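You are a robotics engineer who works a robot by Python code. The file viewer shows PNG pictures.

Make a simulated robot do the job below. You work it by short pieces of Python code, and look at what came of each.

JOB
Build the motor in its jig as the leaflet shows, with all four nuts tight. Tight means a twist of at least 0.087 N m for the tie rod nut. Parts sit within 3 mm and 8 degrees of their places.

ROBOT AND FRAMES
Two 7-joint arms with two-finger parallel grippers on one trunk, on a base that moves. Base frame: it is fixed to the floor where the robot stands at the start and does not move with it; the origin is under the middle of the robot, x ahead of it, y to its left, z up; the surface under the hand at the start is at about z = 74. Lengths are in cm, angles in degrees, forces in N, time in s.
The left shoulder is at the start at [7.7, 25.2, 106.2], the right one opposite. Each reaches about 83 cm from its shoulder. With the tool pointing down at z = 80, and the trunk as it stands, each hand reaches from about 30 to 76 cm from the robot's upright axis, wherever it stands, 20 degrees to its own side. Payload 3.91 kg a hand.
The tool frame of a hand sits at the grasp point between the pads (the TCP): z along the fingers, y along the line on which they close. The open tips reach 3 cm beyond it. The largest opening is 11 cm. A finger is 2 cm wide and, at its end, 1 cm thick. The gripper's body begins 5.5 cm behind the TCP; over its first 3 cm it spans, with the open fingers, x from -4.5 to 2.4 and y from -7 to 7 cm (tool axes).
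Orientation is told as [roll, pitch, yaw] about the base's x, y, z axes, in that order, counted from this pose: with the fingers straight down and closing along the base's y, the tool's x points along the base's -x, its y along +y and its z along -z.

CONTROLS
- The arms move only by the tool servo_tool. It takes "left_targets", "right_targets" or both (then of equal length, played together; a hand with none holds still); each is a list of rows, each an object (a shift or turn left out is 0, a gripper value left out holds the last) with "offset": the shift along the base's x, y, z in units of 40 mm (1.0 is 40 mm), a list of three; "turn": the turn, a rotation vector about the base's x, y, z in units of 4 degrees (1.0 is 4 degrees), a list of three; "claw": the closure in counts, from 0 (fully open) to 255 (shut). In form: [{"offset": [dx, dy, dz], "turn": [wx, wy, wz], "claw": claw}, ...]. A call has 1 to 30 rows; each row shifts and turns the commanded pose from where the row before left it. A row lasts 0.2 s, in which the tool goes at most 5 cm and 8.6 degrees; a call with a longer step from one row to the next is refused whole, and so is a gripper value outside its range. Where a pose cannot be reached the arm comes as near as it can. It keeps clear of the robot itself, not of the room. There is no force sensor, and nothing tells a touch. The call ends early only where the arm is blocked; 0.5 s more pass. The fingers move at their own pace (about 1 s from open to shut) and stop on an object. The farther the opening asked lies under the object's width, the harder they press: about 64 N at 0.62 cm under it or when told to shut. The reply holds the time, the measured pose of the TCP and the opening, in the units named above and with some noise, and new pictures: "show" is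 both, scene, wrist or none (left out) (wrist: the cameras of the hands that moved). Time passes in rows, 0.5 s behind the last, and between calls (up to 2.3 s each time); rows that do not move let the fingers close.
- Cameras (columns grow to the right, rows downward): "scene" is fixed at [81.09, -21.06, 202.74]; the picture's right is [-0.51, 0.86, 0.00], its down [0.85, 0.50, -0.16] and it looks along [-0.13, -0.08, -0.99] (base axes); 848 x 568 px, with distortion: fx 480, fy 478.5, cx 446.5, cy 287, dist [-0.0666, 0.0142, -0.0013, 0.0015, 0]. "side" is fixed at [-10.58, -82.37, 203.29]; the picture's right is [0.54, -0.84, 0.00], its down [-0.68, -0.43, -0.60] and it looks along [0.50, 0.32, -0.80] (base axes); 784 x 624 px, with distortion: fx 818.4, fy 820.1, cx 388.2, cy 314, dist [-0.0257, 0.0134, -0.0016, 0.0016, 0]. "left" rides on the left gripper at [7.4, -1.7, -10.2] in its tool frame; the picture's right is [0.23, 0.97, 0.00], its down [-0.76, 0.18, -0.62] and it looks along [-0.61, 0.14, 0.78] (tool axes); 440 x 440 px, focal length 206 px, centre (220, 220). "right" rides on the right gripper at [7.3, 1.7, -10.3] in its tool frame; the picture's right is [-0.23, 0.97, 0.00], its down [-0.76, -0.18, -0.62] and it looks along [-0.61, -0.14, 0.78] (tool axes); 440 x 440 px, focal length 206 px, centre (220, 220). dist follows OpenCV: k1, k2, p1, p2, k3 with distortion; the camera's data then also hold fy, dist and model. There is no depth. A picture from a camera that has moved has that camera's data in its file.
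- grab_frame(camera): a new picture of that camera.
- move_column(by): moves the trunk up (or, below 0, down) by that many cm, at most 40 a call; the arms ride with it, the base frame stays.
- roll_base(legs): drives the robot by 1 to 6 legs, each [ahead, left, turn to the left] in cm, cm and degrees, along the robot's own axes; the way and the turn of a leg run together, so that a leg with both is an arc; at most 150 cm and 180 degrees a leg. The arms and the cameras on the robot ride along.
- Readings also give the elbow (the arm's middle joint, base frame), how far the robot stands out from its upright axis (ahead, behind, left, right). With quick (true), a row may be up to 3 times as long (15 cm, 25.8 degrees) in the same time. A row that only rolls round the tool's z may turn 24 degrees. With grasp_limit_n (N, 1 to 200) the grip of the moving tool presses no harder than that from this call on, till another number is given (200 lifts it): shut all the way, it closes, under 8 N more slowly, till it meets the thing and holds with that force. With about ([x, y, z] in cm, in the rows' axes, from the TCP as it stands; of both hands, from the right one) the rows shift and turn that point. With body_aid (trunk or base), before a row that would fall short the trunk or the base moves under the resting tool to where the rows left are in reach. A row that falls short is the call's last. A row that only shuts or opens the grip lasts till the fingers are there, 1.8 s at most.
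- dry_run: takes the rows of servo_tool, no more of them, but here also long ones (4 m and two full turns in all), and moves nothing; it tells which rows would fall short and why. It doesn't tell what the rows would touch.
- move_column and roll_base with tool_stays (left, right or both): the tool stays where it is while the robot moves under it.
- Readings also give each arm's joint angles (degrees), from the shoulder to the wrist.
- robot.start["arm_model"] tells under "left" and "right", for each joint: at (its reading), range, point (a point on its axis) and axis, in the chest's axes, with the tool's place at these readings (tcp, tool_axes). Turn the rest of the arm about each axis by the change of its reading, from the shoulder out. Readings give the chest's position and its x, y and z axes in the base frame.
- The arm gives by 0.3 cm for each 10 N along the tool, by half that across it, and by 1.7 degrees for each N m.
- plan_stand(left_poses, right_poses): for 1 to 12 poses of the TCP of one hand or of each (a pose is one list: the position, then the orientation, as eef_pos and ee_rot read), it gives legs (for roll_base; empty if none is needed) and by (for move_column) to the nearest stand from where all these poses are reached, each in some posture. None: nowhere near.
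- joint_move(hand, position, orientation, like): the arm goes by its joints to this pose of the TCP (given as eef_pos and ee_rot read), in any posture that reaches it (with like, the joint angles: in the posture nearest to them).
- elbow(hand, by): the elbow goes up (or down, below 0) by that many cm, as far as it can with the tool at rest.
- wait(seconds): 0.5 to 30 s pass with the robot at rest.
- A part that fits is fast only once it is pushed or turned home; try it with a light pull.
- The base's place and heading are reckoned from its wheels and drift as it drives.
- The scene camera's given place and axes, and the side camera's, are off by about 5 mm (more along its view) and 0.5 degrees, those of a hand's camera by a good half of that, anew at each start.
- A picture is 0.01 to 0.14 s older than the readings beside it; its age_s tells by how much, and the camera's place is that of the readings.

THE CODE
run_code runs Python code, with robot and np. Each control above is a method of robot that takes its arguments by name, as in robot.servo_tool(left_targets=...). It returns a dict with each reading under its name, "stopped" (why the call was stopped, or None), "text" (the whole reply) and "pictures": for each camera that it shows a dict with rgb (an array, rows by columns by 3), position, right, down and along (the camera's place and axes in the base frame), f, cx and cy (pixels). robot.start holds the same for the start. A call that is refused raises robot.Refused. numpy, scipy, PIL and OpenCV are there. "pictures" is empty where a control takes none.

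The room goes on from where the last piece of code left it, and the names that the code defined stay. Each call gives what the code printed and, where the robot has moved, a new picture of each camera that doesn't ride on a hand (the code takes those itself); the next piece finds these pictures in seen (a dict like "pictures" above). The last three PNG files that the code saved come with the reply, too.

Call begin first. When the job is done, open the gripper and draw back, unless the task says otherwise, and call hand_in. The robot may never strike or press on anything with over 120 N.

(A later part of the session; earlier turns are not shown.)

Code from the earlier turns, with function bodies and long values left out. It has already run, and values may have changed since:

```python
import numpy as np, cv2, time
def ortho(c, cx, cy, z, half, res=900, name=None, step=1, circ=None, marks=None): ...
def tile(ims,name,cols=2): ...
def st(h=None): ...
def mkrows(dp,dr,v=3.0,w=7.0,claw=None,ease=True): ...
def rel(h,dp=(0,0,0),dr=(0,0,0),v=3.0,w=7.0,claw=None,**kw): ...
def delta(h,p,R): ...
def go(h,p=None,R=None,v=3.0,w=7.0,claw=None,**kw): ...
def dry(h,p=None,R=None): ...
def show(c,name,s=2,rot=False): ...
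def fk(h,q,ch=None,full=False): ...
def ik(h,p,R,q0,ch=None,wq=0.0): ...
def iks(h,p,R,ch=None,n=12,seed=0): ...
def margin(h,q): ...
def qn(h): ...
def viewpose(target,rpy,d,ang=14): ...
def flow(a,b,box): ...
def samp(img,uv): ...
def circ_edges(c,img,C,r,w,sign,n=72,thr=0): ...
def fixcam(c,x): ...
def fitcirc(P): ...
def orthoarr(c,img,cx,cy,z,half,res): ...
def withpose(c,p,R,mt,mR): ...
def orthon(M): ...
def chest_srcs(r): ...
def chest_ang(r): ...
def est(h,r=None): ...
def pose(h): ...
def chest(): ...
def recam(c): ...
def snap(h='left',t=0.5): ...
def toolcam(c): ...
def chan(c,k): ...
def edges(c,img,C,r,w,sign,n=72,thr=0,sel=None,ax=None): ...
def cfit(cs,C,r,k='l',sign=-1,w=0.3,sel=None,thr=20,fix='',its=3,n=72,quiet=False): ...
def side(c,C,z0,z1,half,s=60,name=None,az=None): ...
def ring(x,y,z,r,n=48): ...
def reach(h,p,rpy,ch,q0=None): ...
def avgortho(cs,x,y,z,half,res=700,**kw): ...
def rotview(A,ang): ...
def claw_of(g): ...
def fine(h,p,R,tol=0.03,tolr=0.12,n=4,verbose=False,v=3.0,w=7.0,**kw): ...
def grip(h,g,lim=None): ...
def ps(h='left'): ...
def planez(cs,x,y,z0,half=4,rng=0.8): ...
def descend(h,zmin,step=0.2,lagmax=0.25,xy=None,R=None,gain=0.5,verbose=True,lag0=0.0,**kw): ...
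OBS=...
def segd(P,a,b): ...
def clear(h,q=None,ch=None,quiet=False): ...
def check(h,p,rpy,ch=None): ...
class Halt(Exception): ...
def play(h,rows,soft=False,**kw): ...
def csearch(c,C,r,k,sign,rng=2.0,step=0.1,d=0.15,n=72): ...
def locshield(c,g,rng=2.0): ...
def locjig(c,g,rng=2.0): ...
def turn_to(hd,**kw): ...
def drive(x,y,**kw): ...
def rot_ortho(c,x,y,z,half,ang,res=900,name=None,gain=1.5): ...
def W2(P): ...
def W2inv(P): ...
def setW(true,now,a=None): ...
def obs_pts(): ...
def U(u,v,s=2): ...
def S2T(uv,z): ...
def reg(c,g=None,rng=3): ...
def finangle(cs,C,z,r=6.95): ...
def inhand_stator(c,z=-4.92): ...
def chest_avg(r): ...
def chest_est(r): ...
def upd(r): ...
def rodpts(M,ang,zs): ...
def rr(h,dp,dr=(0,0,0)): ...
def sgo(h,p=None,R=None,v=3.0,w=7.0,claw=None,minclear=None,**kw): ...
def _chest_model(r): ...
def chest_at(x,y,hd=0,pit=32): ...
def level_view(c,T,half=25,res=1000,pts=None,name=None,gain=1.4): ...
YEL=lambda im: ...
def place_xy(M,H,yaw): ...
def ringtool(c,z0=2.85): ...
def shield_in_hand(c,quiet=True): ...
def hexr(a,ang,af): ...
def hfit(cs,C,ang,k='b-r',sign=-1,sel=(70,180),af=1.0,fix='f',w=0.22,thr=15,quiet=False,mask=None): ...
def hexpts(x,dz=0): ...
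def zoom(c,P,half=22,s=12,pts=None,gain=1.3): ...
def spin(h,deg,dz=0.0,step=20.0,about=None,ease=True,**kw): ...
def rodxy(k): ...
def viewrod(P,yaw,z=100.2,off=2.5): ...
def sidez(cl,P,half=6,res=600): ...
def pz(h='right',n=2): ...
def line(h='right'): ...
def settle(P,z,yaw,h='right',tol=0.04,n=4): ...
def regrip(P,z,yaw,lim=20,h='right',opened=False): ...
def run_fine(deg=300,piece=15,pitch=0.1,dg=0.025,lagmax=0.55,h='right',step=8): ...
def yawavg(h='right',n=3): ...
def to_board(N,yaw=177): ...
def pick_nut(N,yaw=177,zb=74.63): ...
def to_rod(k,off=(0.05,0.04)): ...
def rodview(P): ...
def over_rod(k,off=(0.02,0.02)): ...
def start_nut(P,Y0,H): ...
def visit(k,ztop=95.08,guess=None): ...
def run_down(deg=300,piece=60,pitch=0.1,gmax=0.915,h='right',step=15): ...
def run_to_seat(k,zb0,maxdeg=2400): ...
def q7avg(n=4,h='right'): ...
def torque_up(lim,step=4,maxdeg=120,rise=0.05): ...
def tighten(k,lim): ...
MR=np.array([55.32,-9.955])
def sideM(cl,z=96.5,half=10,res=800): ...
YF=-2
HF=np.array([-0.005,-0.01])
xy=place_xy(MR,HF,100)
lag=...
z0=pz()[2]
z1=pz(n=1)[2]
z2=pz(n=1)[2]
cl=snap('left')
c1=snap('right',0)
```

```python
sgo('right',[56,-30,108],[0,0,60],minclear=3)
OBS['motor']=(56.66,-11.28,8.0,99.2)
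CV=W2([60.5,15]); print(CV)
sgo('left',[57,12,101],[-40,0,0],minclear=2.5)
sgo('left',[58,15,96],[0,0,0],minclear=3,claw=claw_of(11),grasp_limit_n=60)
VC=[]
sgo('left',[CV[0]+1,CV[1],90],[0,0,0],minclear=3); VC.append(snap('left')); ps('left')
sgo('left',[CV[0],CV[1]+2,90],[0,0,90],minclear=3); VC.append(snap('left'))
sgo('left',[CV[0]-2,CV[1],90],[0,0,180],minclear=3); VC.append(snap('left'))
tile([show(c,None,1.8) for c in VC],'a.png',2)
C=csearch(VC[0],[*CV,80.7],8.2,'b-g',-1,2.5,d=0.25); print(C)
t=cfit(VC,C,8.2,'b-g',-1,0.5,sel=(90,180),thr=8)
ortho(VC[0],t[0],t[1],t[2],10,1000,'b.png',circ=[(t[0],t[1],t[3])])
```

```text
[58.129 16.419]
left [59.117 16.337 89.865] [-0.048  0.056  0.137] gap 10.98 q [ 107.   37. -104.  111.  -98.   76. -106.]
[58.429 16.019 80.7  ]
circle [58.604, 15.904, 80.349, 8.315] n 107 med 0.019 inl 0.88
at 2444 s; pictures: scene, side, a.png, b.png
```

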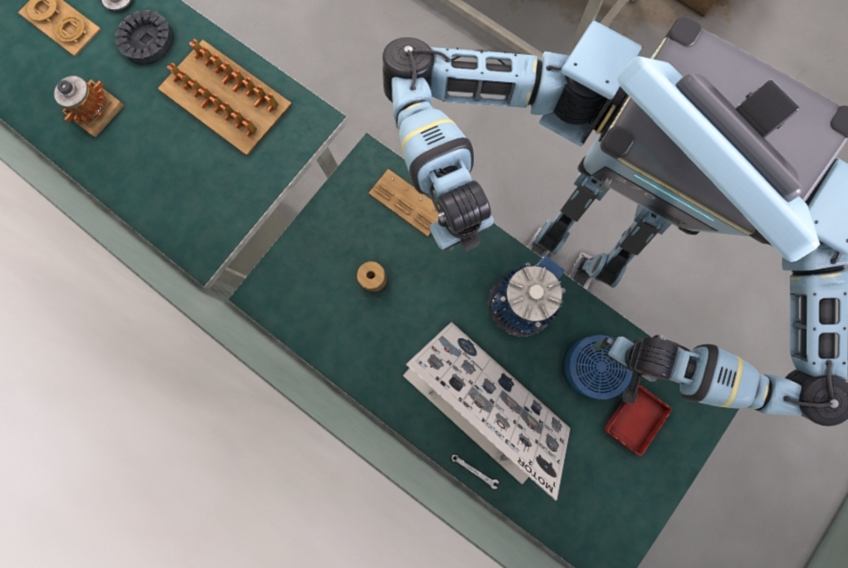

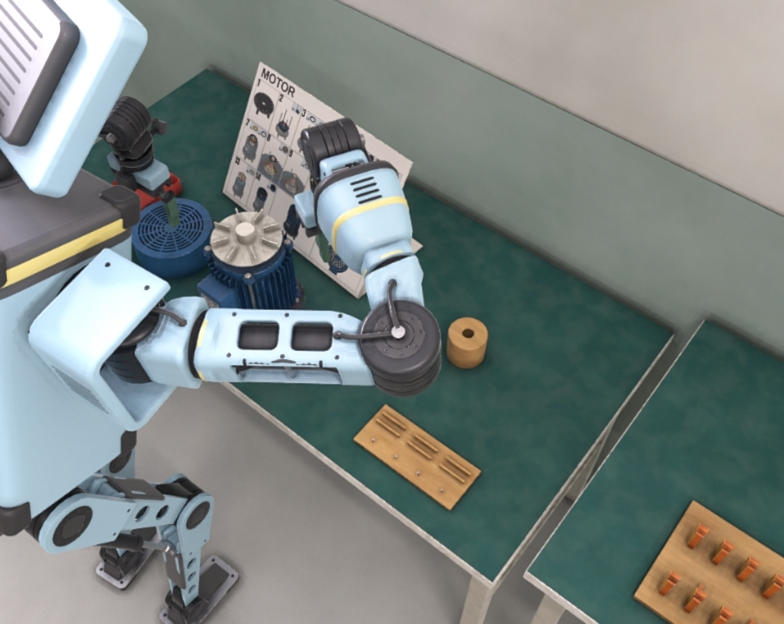

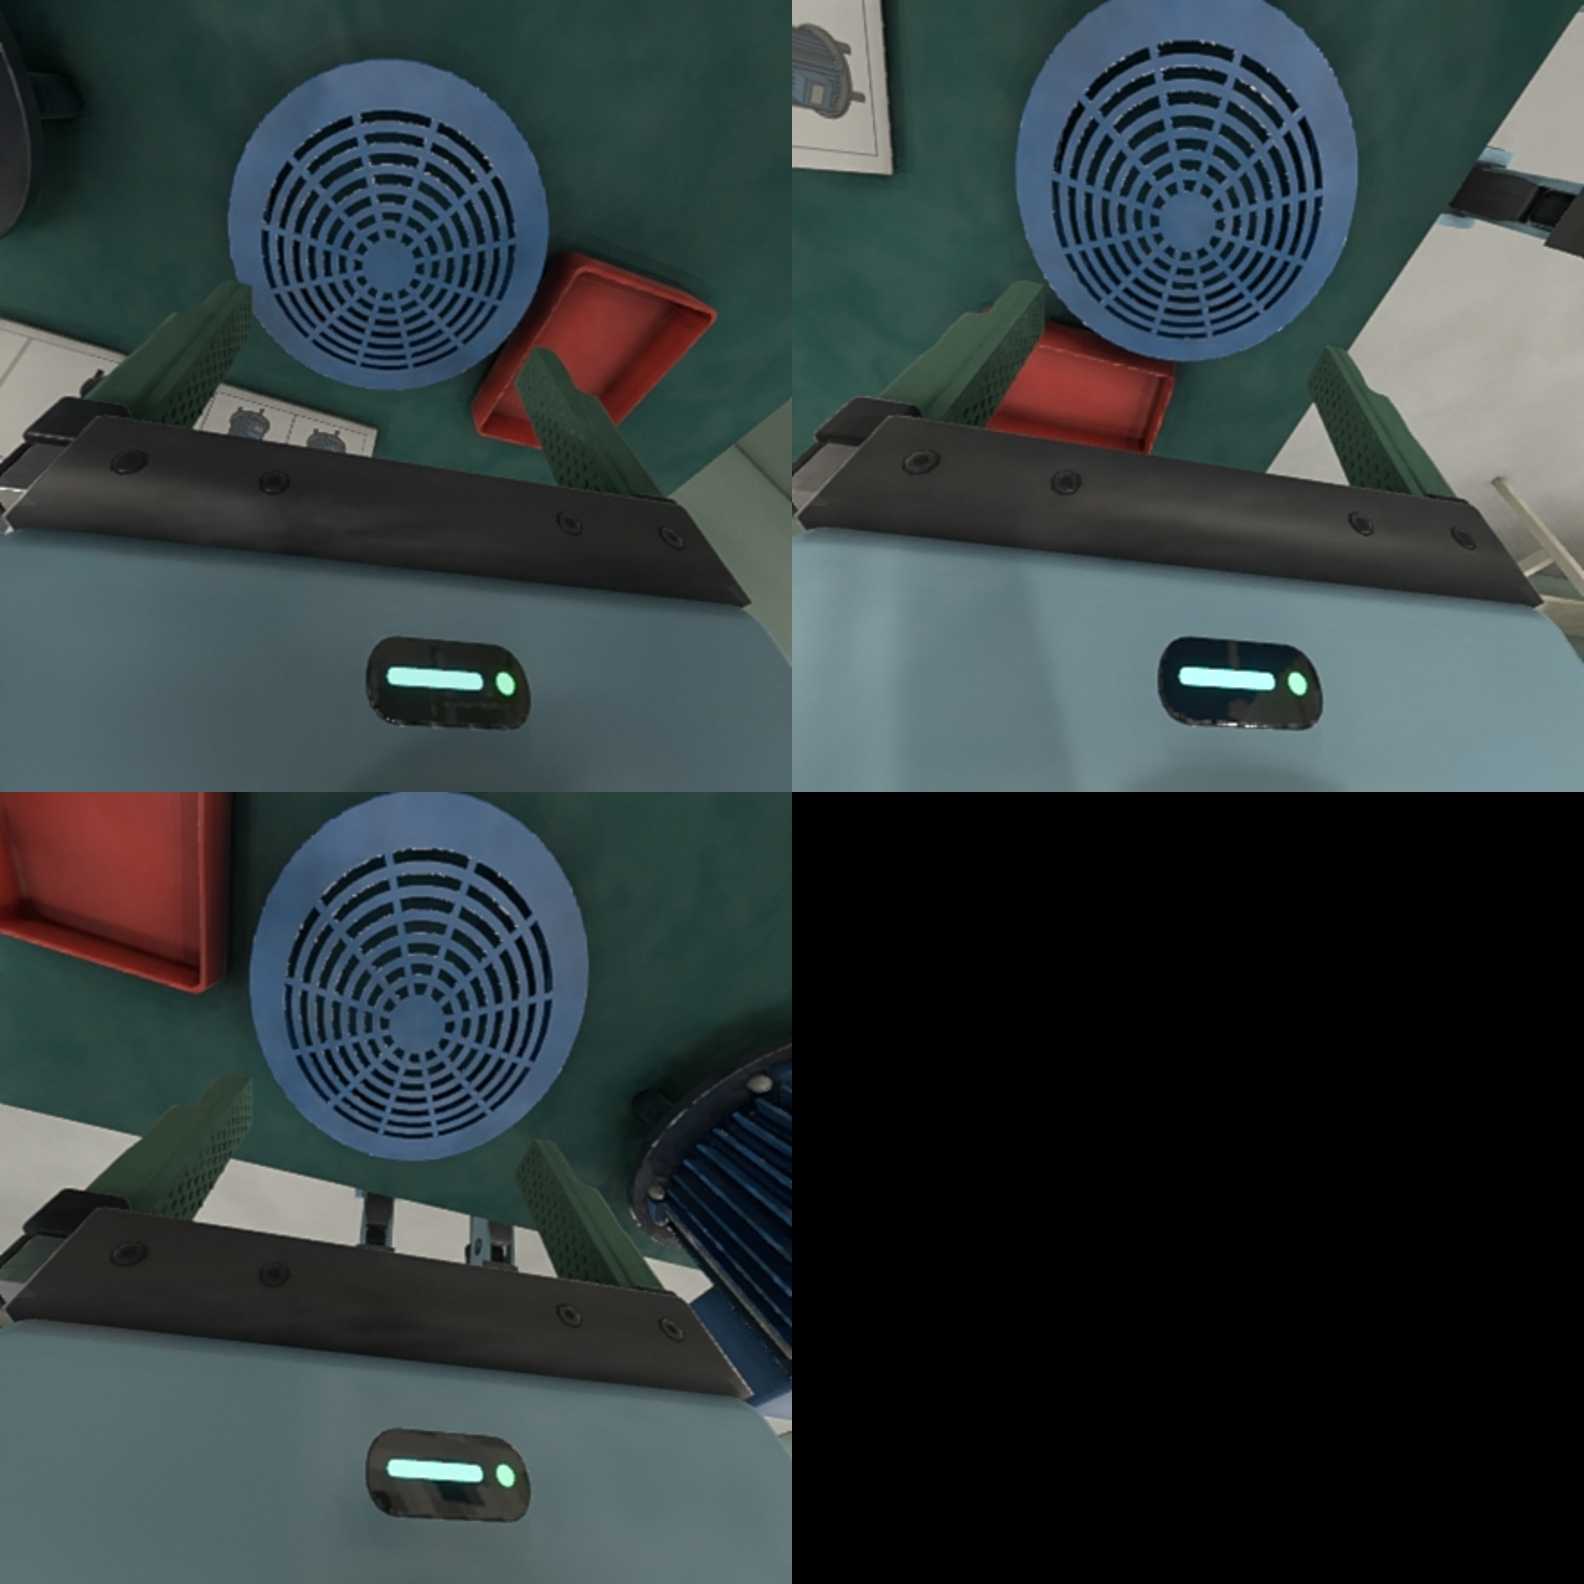

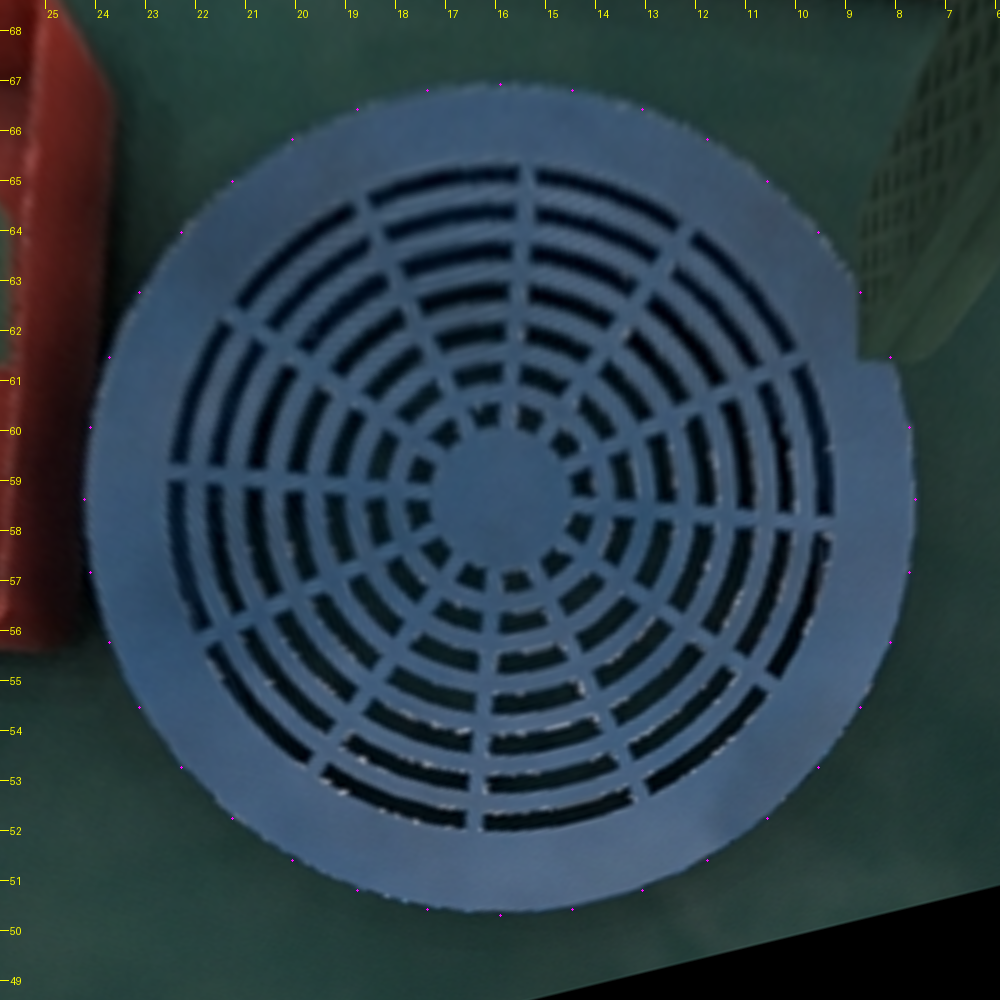

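```python
CV=t[:2].copy()
sgo('left',[57,22,94],[0,0,90],minclear=3,claw=0); sgo('left',[57,27,94],[0,0,0],minclear=3,claw=255)
c0=snap('left')
sgo('left',[60,31,88],[-55,0,0],minclear=3); c1=snap('left'); ps('left')
I,v=level_view(c1,[*CV,77.5],half=28,res=1100,name='a.png',pts=np.vstack([ring(*CV,80.35,8.3,36),ring(*CV,74.05,8.3,36)]),gain=1.5)
tile([ortho(c,60,28,77.5,10,700) for c in (c0,VC[0])],'b.png')
sgo('left',[57,27,94],[0,0,0],minclear=3)
```

```text
left [60.062 30.873 87.958] [-54.866  -0.076  -0.268] gap 0.0 q [  44.   54.  -30.   90.  -68.   77. -172.]
at 2456 s; pictures: scene, side, a.png, b.png
```

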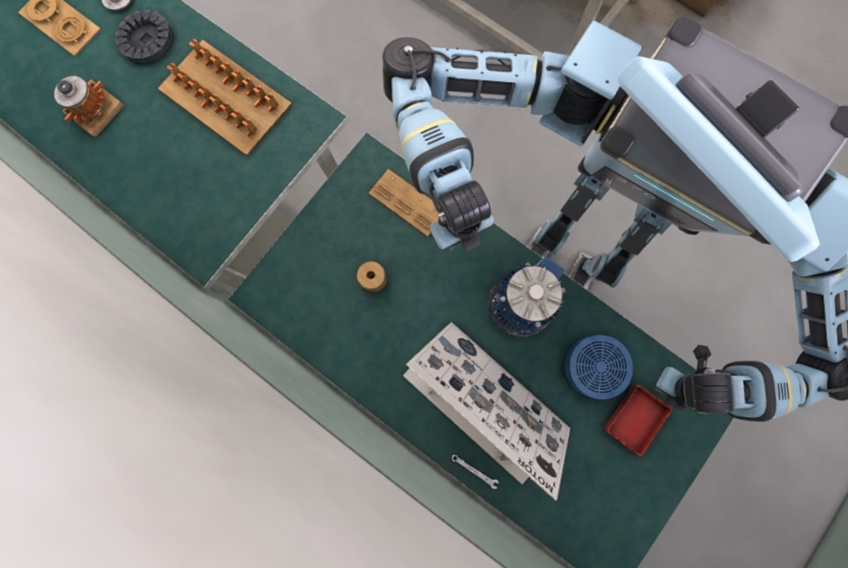

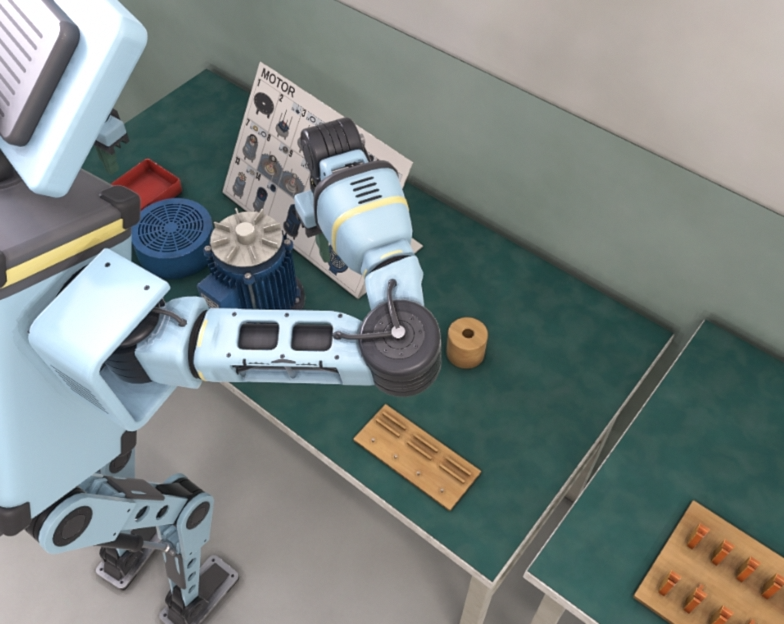

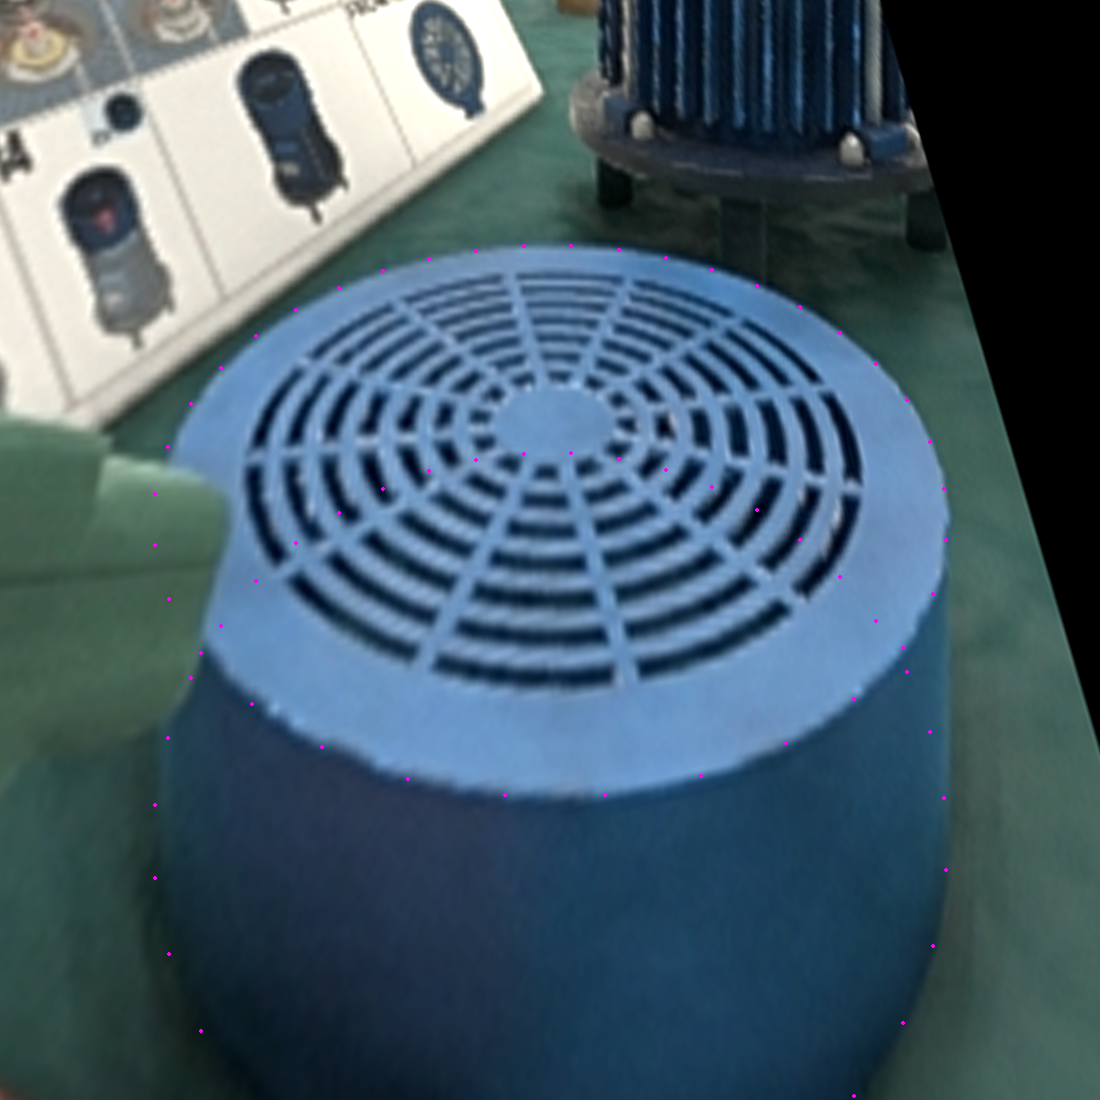

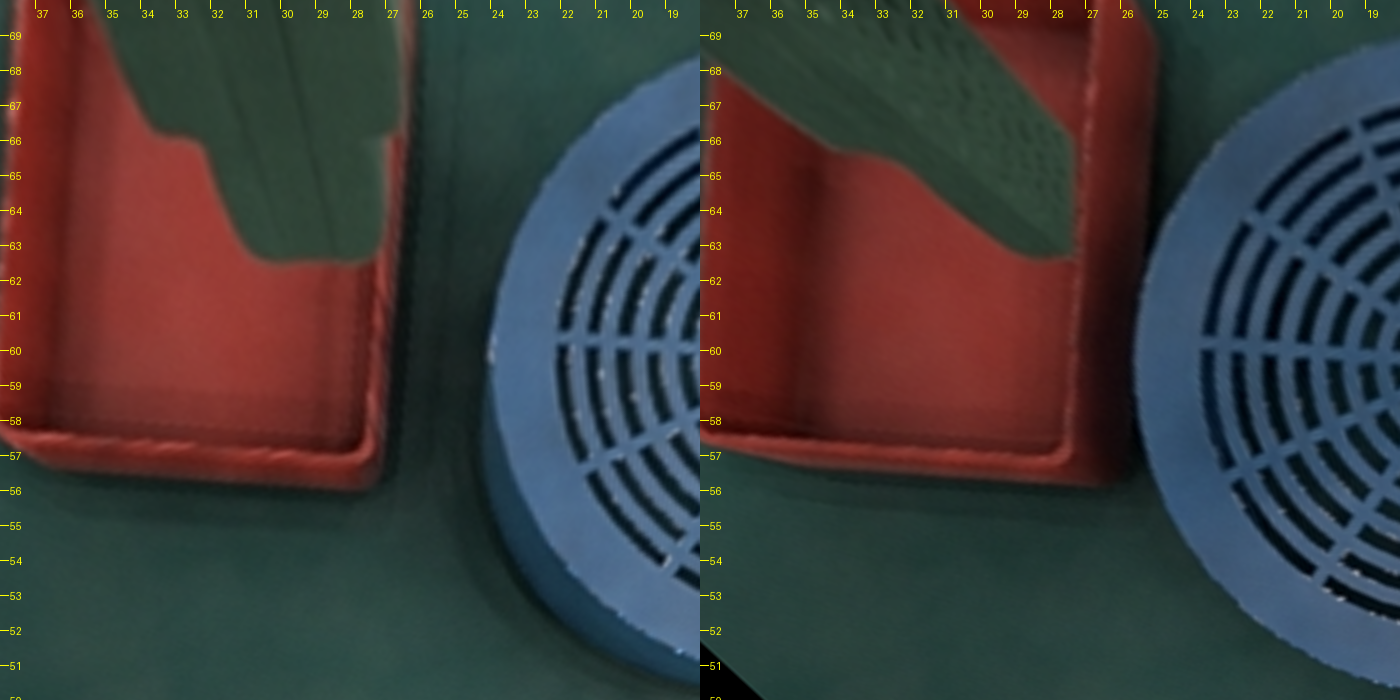

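```python
import inspect
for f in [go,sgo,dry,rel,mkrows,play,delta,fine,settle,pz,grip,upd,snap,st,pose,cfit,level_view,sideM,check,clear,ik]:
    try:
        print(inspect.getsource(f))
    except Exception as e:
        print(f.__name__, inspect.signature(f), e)
st()
print(qn('left'),qn('right'))
```

```text
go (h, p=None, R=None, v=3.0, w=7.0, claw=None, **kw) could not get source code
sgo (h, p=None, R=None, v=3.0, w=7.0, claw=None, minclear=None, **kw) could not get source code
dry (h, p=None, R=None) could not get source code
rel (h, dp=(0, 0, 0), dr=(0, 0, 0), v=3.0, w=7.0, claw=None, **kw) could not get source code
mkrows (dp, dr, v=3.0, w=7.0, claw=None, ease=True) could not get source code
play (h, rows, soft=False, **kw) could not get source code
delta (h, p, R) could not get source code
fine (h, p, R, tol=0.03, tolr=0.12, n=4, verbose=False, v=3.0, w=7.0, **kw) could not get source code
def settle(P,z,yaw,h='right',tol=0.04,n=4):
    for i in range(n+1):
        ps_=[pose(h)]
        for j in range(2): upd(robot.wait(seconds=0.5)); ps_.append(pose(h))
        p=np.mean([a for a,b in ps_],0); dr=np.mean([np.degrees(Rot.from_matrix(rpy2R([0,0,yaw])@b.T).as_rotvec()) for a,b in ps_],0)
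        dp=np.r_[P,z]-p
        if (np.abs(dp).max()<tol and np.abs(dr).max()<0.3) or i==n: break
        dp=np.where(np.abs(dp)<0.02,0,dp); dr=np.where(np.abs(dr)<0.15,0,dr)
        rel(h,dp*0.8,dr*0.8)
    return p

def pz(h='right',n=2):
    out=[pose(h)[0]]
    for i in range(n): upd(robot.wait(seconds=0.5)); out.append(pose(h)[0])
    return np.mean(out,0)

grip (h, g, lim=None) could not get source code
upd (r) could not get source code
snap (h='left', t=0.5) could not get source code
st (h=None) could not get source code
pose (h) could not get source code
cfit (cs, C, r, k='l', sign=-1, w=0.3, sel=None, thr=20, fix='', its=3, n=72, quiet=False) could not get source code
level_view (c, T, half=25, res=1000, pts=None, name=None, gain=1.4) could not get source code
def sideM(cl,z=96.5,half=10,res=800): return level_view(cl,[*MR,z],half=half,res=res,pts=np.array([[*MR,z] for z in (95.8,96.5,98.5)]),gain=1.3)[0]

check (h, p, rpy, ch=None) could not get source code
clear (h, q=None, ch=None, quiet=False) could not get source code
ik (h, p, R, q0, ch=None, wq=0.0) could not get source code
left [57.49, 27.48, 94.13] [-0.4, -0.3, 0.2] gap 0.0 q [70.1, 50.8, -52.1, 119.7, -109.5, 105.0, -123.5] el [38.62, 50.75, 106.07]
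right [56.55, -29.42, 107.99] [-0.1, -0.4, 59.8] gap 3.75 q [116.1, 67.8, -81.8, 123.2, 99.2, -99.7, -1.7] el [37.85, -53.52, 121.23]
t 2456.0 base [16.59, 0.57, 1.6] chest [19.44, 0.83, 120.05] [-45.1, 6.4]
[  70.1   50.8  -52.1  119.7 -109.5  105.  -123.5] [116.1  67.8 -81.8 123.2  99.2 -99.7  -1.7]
at 2456 s; pictures: none, as the robot has not moved
```

```python
r=robot.grab_frame(camera='scene'); cs=r['pictures']['scene']
r=robot.grab_frame(camera='side'); csd=r['pictures']['side']
r=robot.grab_frame(camera='left'); cl=r['pictures']['left']
from PIL import Image
Image.fromarray(cs['rgb']).resize((1696,1136),Image.LANCZOS).save('a_scene.png')
Image.fromarray(csd['rgb']).resize((1568,1248),Image.LANCZOS).save('a_side.png')
Image.fromarray(cl['rgb']).resize((880,880),Image.LANCZOS).save('a_left.png')
print(r['text'][:1500])
print(mkrows([1,0,0],[0,0,0]))
print(OBS)
```

```text
taken
[{'offset': [0.25, 0.0, 0.0], 'turn': [0.0, 0.0, 0.0]}]
{'rotor': (np.float64(70.80120010325517), np.float64(-48.835169038410505), 3.8, 80.6), 'motor': (56.66, -11.28, 8.0, 99.2), 'cover': (61, 14, 8.5, 81), 'other': (80, -160, 8, 95), 'mbox': (48.19, -10.35, 3.2, 91.5), 'mshaft': (56.69, -11.25, 1.2, 98.5)}
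at 2456 s; pictures: a_scene.png, a_side.png, a_left.png
```

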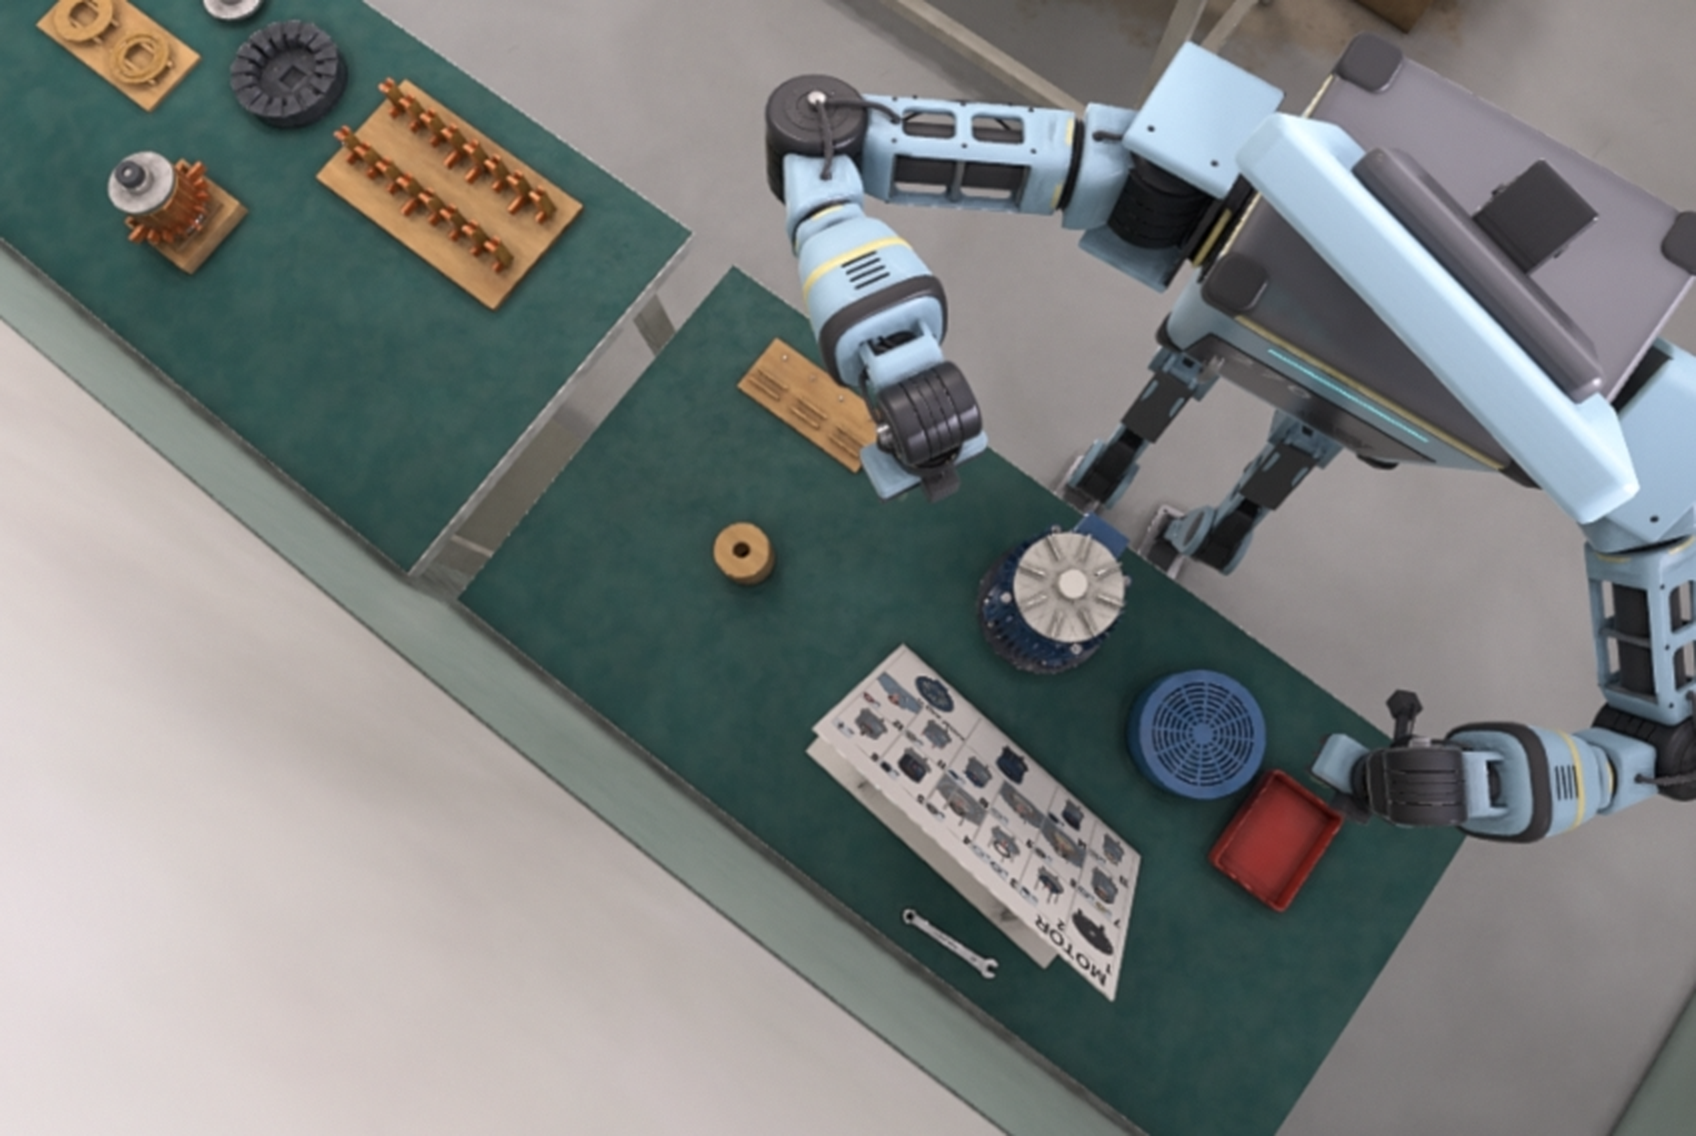

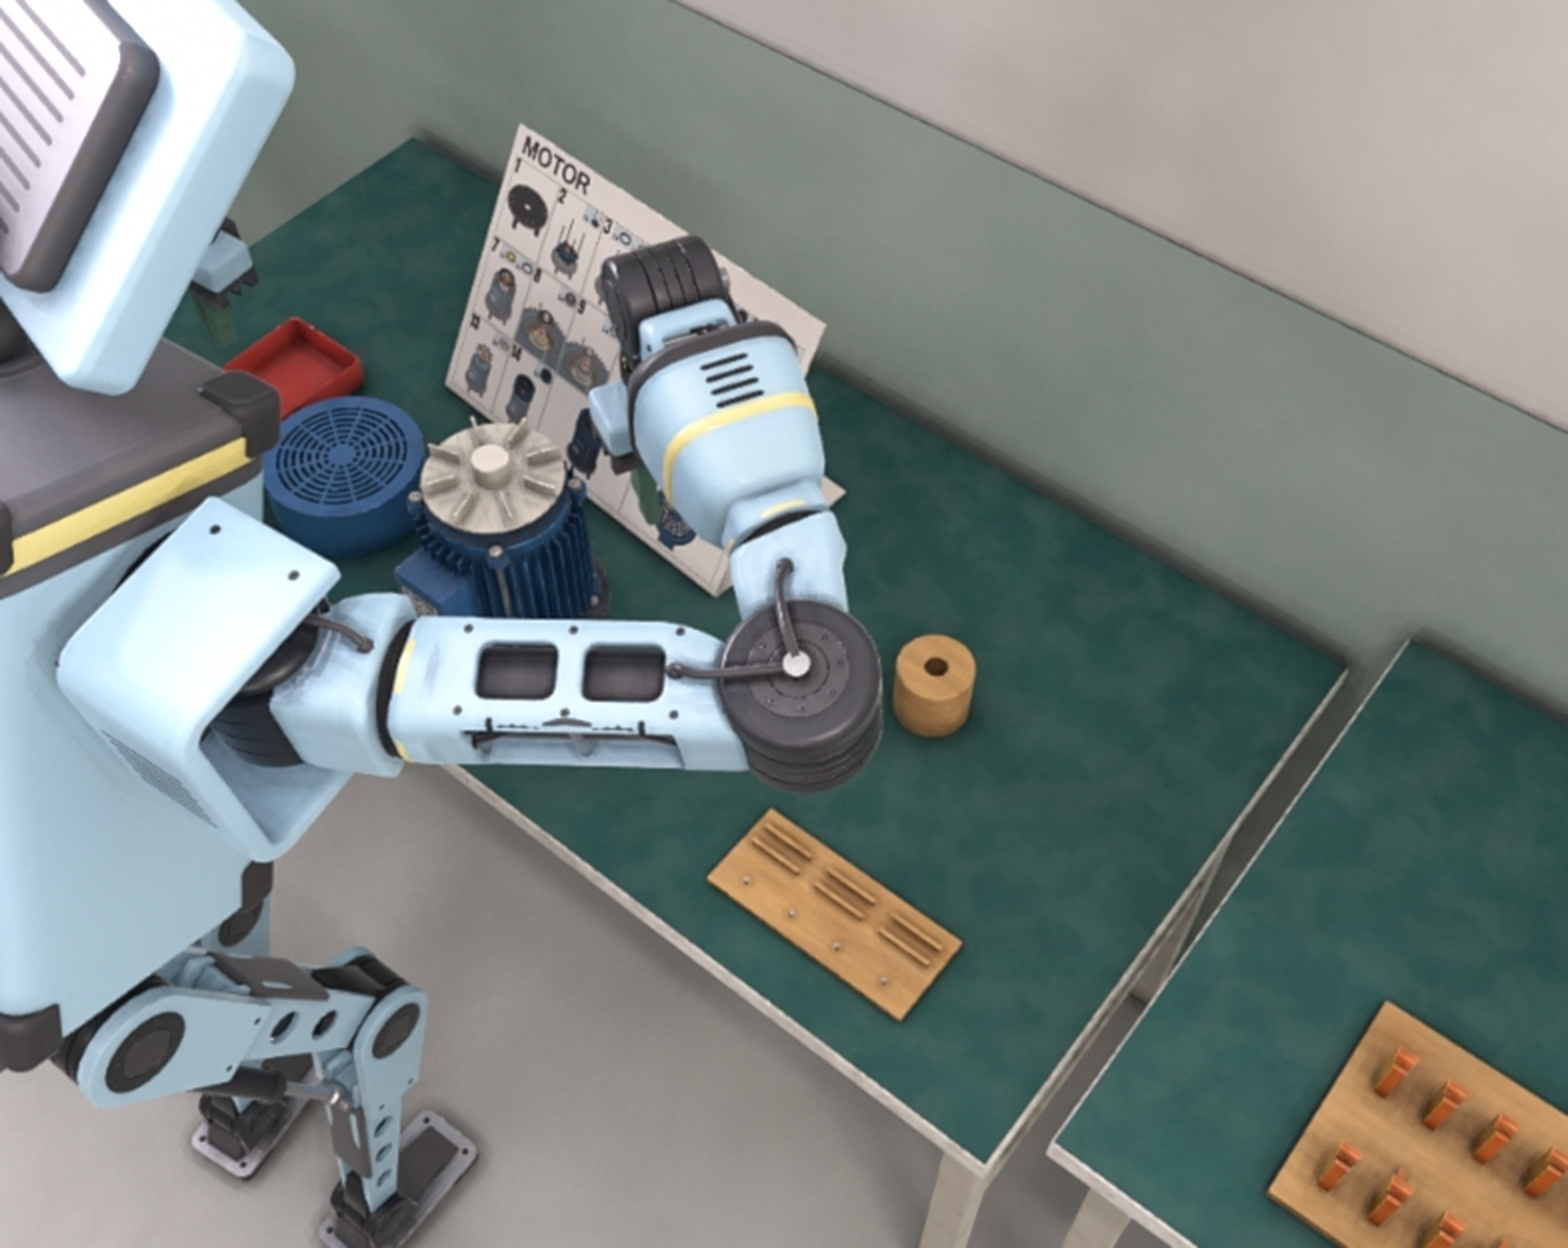

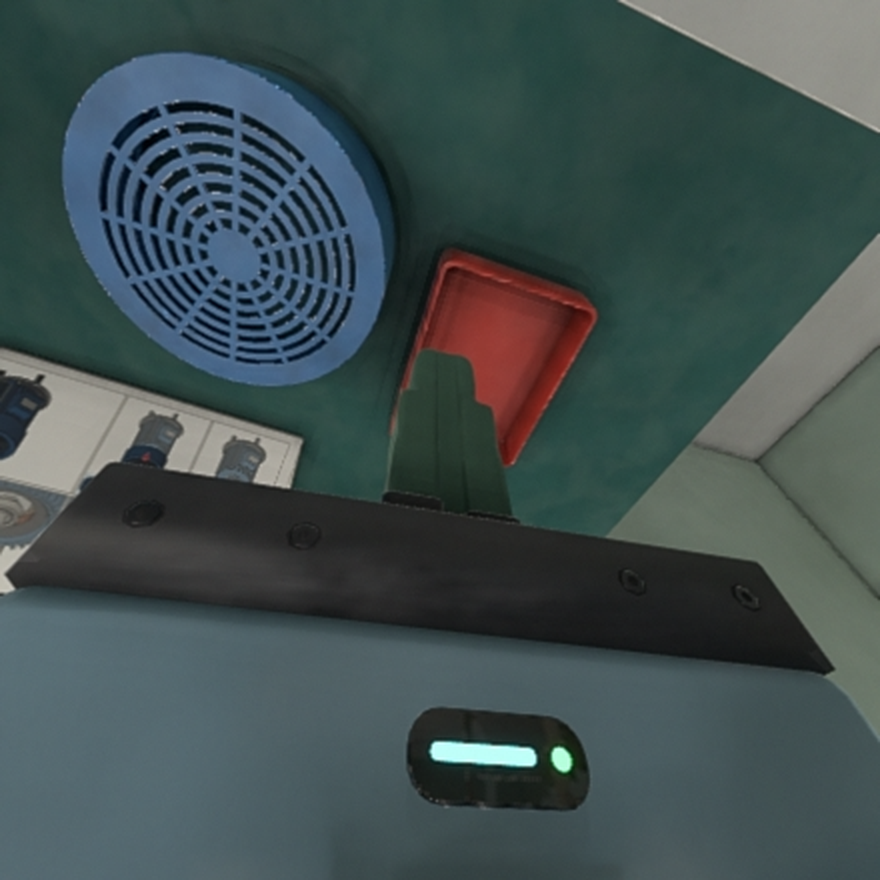

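```python
OBS.pop('rotor',None); OBS.pop('other',None)
OBS['motor']=(55.30,-9.96,8.0,99.2); OBS['mshaft']=(55.30,-9.96,1.6,99.2); OBS['mbox']=(46.8,-9.4,3.2,91.5); OBS['cover']=(58.6,15.9,8.3,80.4)
CV=np.array([58.60,15.90])
def hp(C,th,d,h):
    u=np.array([np.cos(np.radians(th)),np.sin(np.radians(th))])
    return C+(d*u if h=='left' else -d*u)
for th in (120,135):
  print('=====',th)
  for C,z in ((CV,79.85),(CV,106),(np.array(MR),106),(np.array(MR),99.3)):
    for h in ('left','right'):
        print(h,np.round(hp(C,th,8.9,h),1),z,end=' ')
        try: print(check(h,[*hp(C,th,8.9,h),z],[0,0,th]))
        except Exception as e: print('ERR',e)
```

```text
===== 120
left [54.2 23.6] 79.85 [54.15  23.608 79.85 ] [0, 0, 120] [  43.   38.  -43.  115. -136.  101.  -12.] err 0.00   clear [(3.9, 'body', 'cover'), (6.6, 'wrist', 'cover'), (8.3, 'cam', 'cover')]
[  43.108   38.198  -43.436  114.512 -136.157  101.428  -11.859]
right [63.   8.2] 79.85 [63.05   8.192 79.85 ] [0, 0, 120] [  91.   -3. -100.   67.   75.  -74.  -45.] err 0.00   clear [(-3.5, 'fore', 'motor'), (-1.4, 'fore', 'mshaft'), (3.7, 'upper', 'motor')]
[ 90.963  -2.56  -99.948  66.779  75.077 -74.462 -45.289]
left [54.2 23.6] 106 [ 54.15   23.608 106.   ] [0, 0, 120] [ 93.  49. -59. 126. -89. 111.  12.] err 0.00   clear [(23.2, 'body', 'motor'), (24.0, 'cam', 'motor'), (25.7, 'wrist', 'motor')]
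[ 93.295  49.5   -58.684 126.001 -88.539 111.057  12.101]
right [63.   8.2] 106 [ 63.05    8.192 106.   ] [0, 0, 120] [116.   1. -87.  79.  95. -94. -40.] err 0.00   clear [(13.1, 'body', 'motor'), (16.8, 'body', 'mshaft'), (16.9, 'cam', 'motor')]
[116.125   1.135 -87.473  79.031  95.061 -93.64  -40.205]
left [50.9 -2.2] 106 [ 50.87   -2.247 106.   ] [0, 0, 120] [ 99.   4. -70. 110. -95. 112.  40.] err 0.00   clear [(11.2, 'body', 'motor'), (12.2, 'body', 'mshaft'), (13.8, 'wrist', 'motor')]
[ 98.864   4.462 -69.511 109.592 -94.894 112.117  40.458]
right [ 59.8 -17.7] 106 [ 59.77  -17.663 106.   ] [0, 0, 120] [115.  46. -85. 116.  96. -96. -48.] err 0.00   clear [(11.5, 'body', 'motor'), (13.8, 'body', 'mshaft'), (14.0, 'wrist', 'motor')]
[115.013  45.808 -85.372 115.67   96.296 -95.703 -48.082]
left [50.9 -2.2] 99.3 [50.87  -2.247 99.3  ] [0, 0, 120] [  86.    5.  -70.  110. -108.  114.   36.] err 0.00   clear [(4.5, 'body', 'motor'), (6.2, 'body', 'mshaft'), (7.1, 'wrist', 'motor')]
[  86.356    4.506  -69.989  110.454 -108.054  114.      36.17 ]
right [ 59.8 -17.7] 99.3 [ 59.77  -17.663  99.3  ] [0, 0, 120] [109.  46. -90. 117.  88. -90. -48.] err 0.00   clear [(5.0, 'body', 'motor'), (7.4, 'wrist', 'motor'), (8.6, 'body', 'mshaft')]
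[108.664  46.218 -89.737 116.551  88.416 -89.615 -48.051]
===== 135
left [52.3 22.2] 79.85 [52.307 22.193 79.85 ] [0, 0, 135] [  38.   34.  -39.  118. -141.  106.    2.] err 0.00   clear [(3.9, 'body', 'cover'), (6.6, 'wrist', 'cover'), (8.3, 'cam', 'cover')]
[  37.713   34.146  -39.158  117.798 -141.214  105.809    2.193]
right [64.9  9.6] 79.85 [64.893  9.607 79.85 ] [0, 0, 135] [  91.   -7. -100.   58.   77.  -74.  -65.] err 0.00   clear [(-2.8, 'fore', 'motor'), (-0.8, 'fore', 'mshaft'), (3.3, 'upper', 'motor')]
[ 91.058  -6.886 -99.751  57.861  77.053 -73.874 -65.141]
left [52.3 22.2] 106 [ 52.307  22.193 106.   ] [0, 0, 135] [ 95.  49. -60. 130. -87. 110.  32.] err 0.00   clear [(21.5, 'body', 'motor'), (24.1, 'cam', 'motor'), (24.7, 'wrist', 'motor')]
[ 94.584  48.648 -60.265 129.558 -86.911 110.208  32.112]
right [64.9  9.6] 106 [ 64.893   9.607 106.   ] [0, 0, 135] [116.  -2. -87.  71.  94. -94. -59.] err 0.00   clear [(13.8, 'body', 'motor'), (17.1, 'fore', 'motor'), (17.7, 'fore', 'mshaft')]
[115.98   -2.499 -87.489  71.285  94.5   -93.892 -59.328]
left [49.  -3.7] 106 [ 49.027  -3.662 106.   ] [0, 0, 135] [ 99.   2. -70. 110. -94. 112.  59.] err 0.00   clear [(11.2, 'body', 'motor'), (12.1, 'body', 'mshaft'), (13.8, 'wrist', 'motor')]
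[ 99.059   1.761 -70.311 110.402 -94.472 111.911  59.17 ]
right [ 61.6 -16.2] 106 [ 61.613 -16.248 106.   ] [0, 0, 135] [115.  42. -86. 111.  96. -96. -64.] err 0.00   clear [(11.5, 'body', 'motor'), (13.9, 'body', 'mshaft'), (14.1, 'wrist', 'motor')]
[114.837  42.211 -85.525 110.942  95.694 -95.734 -64.243]
left [49.  -3.7] 99.3 [49.027 -3.662 99.3  ] [0, 0, 135] [  86.    2.  -71.  111. -108.  114.   55.] err 0.00   clear [(4.5, 'body', 'motor'), (6.1, 'body', 'mshaft'), (7.2, 'wrist', 'motor')]
[  86.42     1.987  -71.398  111.267 -107.774  114.      54.864]
right [ 61.6 -16.2] 99.3 [ 61.613 -16.248  99.3  ] [0, 0, 135] [109.  43. -90. 112.  89. -89. -64.] err 0.00   clear [(5.0, 'body', 'motor'), (7.5, 'wrist', 'motor'), (8.7, 'body', 'mshaft')]
[108.899  42.611 -89.93  111.807  88.558 -89.494 -64.185]
at 2456 s; pictures: none, as the robot has not moved
```

```python
for th in (15,30,45,60):
  print('=====',th)
  for C,z in ((CV,79.85),(CV,106),(np.array(MR),106),(np.array(MR),99.3)):
    for h in ('left','right'):
        print(h,end=' ')
        try: check(h,[*hp(C,th,8.9,h),z],[0,0,th])
        except Exception as e: print('ERR',e)
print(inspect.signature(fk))
import dis
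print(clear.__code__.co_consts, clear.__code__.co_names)
```

```text
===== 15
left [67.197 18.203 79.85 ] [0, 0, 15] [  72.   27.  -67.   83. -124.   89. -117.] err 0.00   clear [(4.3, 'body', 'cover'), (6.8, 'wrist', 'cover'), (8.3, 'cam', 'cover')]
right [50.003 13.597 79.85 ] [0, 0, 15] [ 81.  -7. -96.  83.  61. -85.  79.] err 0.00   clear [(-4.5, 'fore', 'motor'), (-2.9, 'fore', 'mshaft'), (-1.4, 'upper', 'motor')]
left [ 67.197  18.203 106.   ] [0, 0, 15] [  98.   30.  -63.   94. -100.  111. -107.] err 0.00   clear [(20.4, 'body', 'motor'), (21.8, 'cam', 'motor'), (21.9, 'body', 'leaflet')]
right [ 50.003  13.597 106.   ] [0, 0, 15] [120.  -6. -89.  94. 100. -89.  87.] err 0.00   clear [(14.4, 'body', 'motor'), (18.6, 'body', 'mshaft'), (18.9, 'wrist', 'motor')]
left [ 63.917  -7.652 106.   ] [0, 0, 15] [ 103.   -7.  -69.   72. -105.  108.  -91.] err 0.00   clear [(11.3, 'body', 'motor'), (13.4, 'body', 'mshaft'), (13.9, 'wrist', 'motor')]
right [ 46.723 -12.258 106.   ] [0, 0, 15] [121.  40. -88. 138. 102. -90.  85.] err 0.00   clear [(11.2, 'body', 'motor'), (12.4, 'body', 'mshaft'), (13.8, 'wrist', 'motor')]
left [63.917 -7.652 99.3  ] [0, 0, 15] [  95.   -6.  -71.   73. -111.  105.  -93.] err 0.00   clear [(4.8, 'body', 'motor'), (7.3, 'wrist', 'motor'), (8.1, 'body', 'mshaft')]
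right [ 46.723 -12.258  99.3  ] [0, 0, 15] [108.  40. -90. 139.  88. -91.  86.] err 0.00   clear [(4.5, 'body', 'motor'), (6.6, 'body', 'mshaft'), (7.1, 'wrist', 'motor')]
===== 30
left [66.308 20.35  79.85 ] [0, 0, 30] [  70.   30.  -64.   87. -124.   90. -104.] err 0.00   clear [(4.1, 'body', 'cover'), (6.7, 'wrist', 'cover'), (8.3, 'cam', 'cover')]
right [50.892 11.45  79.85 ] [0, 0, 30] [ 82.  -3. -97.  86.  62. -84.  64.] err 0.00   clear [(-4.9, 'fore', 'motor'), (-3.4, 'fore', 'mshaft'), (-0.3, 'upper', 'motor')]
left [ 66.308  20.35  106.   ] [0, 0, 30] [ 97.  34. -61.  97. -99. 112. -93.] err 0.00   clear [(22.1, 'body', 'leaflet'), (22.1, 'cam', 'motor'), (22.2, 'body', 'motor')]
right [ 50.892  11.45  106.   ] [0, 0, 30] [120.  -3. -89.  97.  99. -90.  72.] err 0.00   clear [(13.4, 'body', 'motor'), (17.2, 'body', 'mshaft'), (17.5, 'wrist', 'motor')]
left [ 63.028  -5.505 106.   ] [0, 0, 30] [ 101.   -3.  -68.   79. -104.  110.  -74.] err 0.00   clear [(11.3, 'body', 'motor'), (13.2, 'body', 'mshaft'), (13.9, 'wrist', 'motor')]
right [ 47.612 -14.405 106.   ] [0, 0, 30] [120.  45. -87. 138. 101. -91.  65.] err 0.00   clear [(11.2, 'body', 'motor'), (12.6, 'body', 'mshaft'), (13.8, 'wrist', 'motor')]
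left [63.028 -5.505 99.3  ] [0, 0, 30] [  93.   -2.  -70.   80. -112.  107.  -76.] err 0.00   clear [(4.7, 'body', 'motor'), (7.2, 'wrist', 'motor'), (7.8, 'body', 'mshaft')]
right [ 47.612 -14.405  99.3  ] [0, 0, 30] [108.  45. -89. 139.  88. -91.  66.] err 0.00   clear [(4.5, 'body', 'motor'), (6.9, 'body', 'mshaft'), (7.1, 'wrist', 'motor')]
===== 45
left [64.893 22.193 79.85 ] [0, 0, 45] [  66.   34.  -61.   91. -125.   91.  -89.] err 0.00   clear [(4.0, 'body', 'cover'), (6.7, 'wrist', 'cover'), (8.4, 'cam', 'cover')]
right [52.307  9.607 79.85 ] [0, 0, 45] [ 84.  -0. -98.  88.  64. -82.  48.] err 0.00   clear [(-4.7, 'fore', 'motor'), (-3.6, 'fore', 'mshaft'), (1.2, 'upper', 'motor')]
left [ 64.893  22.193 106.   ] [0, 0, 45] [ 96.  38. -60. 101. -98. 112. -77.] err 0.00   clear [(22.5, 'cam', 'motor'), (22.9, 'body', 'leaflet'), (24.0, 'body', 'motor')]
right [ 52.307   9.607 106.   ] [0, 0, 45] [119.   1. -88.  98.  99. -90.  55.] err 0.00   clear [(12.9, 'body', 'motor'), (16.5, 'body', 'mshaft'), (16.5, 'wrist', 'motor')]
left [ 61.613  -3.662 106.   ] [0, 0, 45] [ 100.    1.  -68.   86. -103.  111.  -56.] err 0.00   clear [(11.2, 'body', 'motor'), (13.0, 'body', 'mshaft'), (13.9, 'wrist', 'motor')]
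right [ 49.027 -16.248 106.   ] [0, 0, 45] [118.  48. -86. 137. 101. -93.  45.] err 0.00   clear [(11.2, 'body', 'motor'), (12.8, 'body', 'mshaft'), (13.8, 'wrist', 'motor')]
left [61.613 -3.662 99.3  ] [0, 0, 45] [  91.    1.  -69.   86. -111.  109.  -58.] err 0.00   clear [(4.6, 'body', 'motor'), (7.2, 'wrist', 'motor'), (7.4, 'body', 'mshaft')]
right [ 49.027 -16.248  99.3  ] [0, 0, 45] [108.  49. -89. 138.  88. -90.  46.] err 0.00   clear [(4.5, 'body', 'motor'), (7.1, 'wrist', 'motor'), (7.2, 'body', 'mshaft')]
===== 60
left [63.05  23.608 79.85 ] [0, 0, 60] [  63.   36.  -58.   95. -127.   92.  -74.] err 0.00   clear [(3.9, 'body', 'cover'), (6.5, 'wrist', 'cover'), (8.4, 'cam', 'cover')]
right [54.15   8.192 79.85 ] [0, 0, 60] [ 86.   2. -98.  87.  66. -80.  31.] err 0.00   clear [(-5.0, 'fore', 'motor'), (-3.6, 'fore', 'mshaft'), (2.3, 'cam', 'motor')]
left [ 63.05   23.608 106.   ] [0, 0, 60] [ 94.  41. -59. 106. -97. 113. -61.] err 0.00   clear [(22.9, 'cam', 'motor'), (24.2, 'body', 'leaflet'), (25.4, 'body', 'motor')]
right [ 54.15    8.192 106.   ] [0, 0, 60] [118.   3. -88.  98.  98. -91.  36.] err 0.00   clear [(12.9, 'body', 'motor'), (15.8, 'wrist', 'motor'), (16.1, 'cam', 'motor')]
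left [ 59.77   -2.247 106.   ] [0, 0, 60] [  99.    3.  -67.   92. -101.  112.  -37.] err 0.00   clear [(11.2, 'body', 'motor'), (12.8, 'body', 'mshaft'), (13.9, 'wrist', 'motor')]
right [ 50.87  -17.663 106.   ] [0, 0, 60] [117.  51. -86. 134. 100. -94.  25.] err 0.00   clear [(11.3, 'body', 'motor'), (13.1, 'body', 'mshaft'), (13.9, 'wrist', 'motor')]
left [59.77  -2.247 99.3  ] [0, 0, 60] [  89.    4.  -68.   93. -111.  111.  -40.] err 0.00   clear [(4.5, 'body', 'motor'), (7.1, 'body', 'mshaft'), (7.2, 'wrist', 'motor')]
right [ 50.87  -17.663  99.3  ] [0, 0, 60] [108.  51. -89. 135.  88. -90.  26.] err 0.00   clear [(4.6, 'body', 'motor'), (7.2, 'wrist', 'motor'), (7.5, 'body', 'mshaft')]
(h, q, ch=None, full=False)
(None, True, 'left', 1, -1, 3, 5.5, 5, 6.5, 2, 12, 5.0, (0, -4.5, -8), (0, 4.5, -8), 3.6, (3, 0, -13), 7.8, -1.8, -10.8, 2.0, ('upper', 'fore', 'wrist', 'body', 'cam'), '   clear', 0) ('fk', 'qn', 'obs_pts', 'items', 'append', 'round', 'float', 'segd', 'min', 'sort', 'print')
at 2456 s; pictures: none, as the robot has not moved
```

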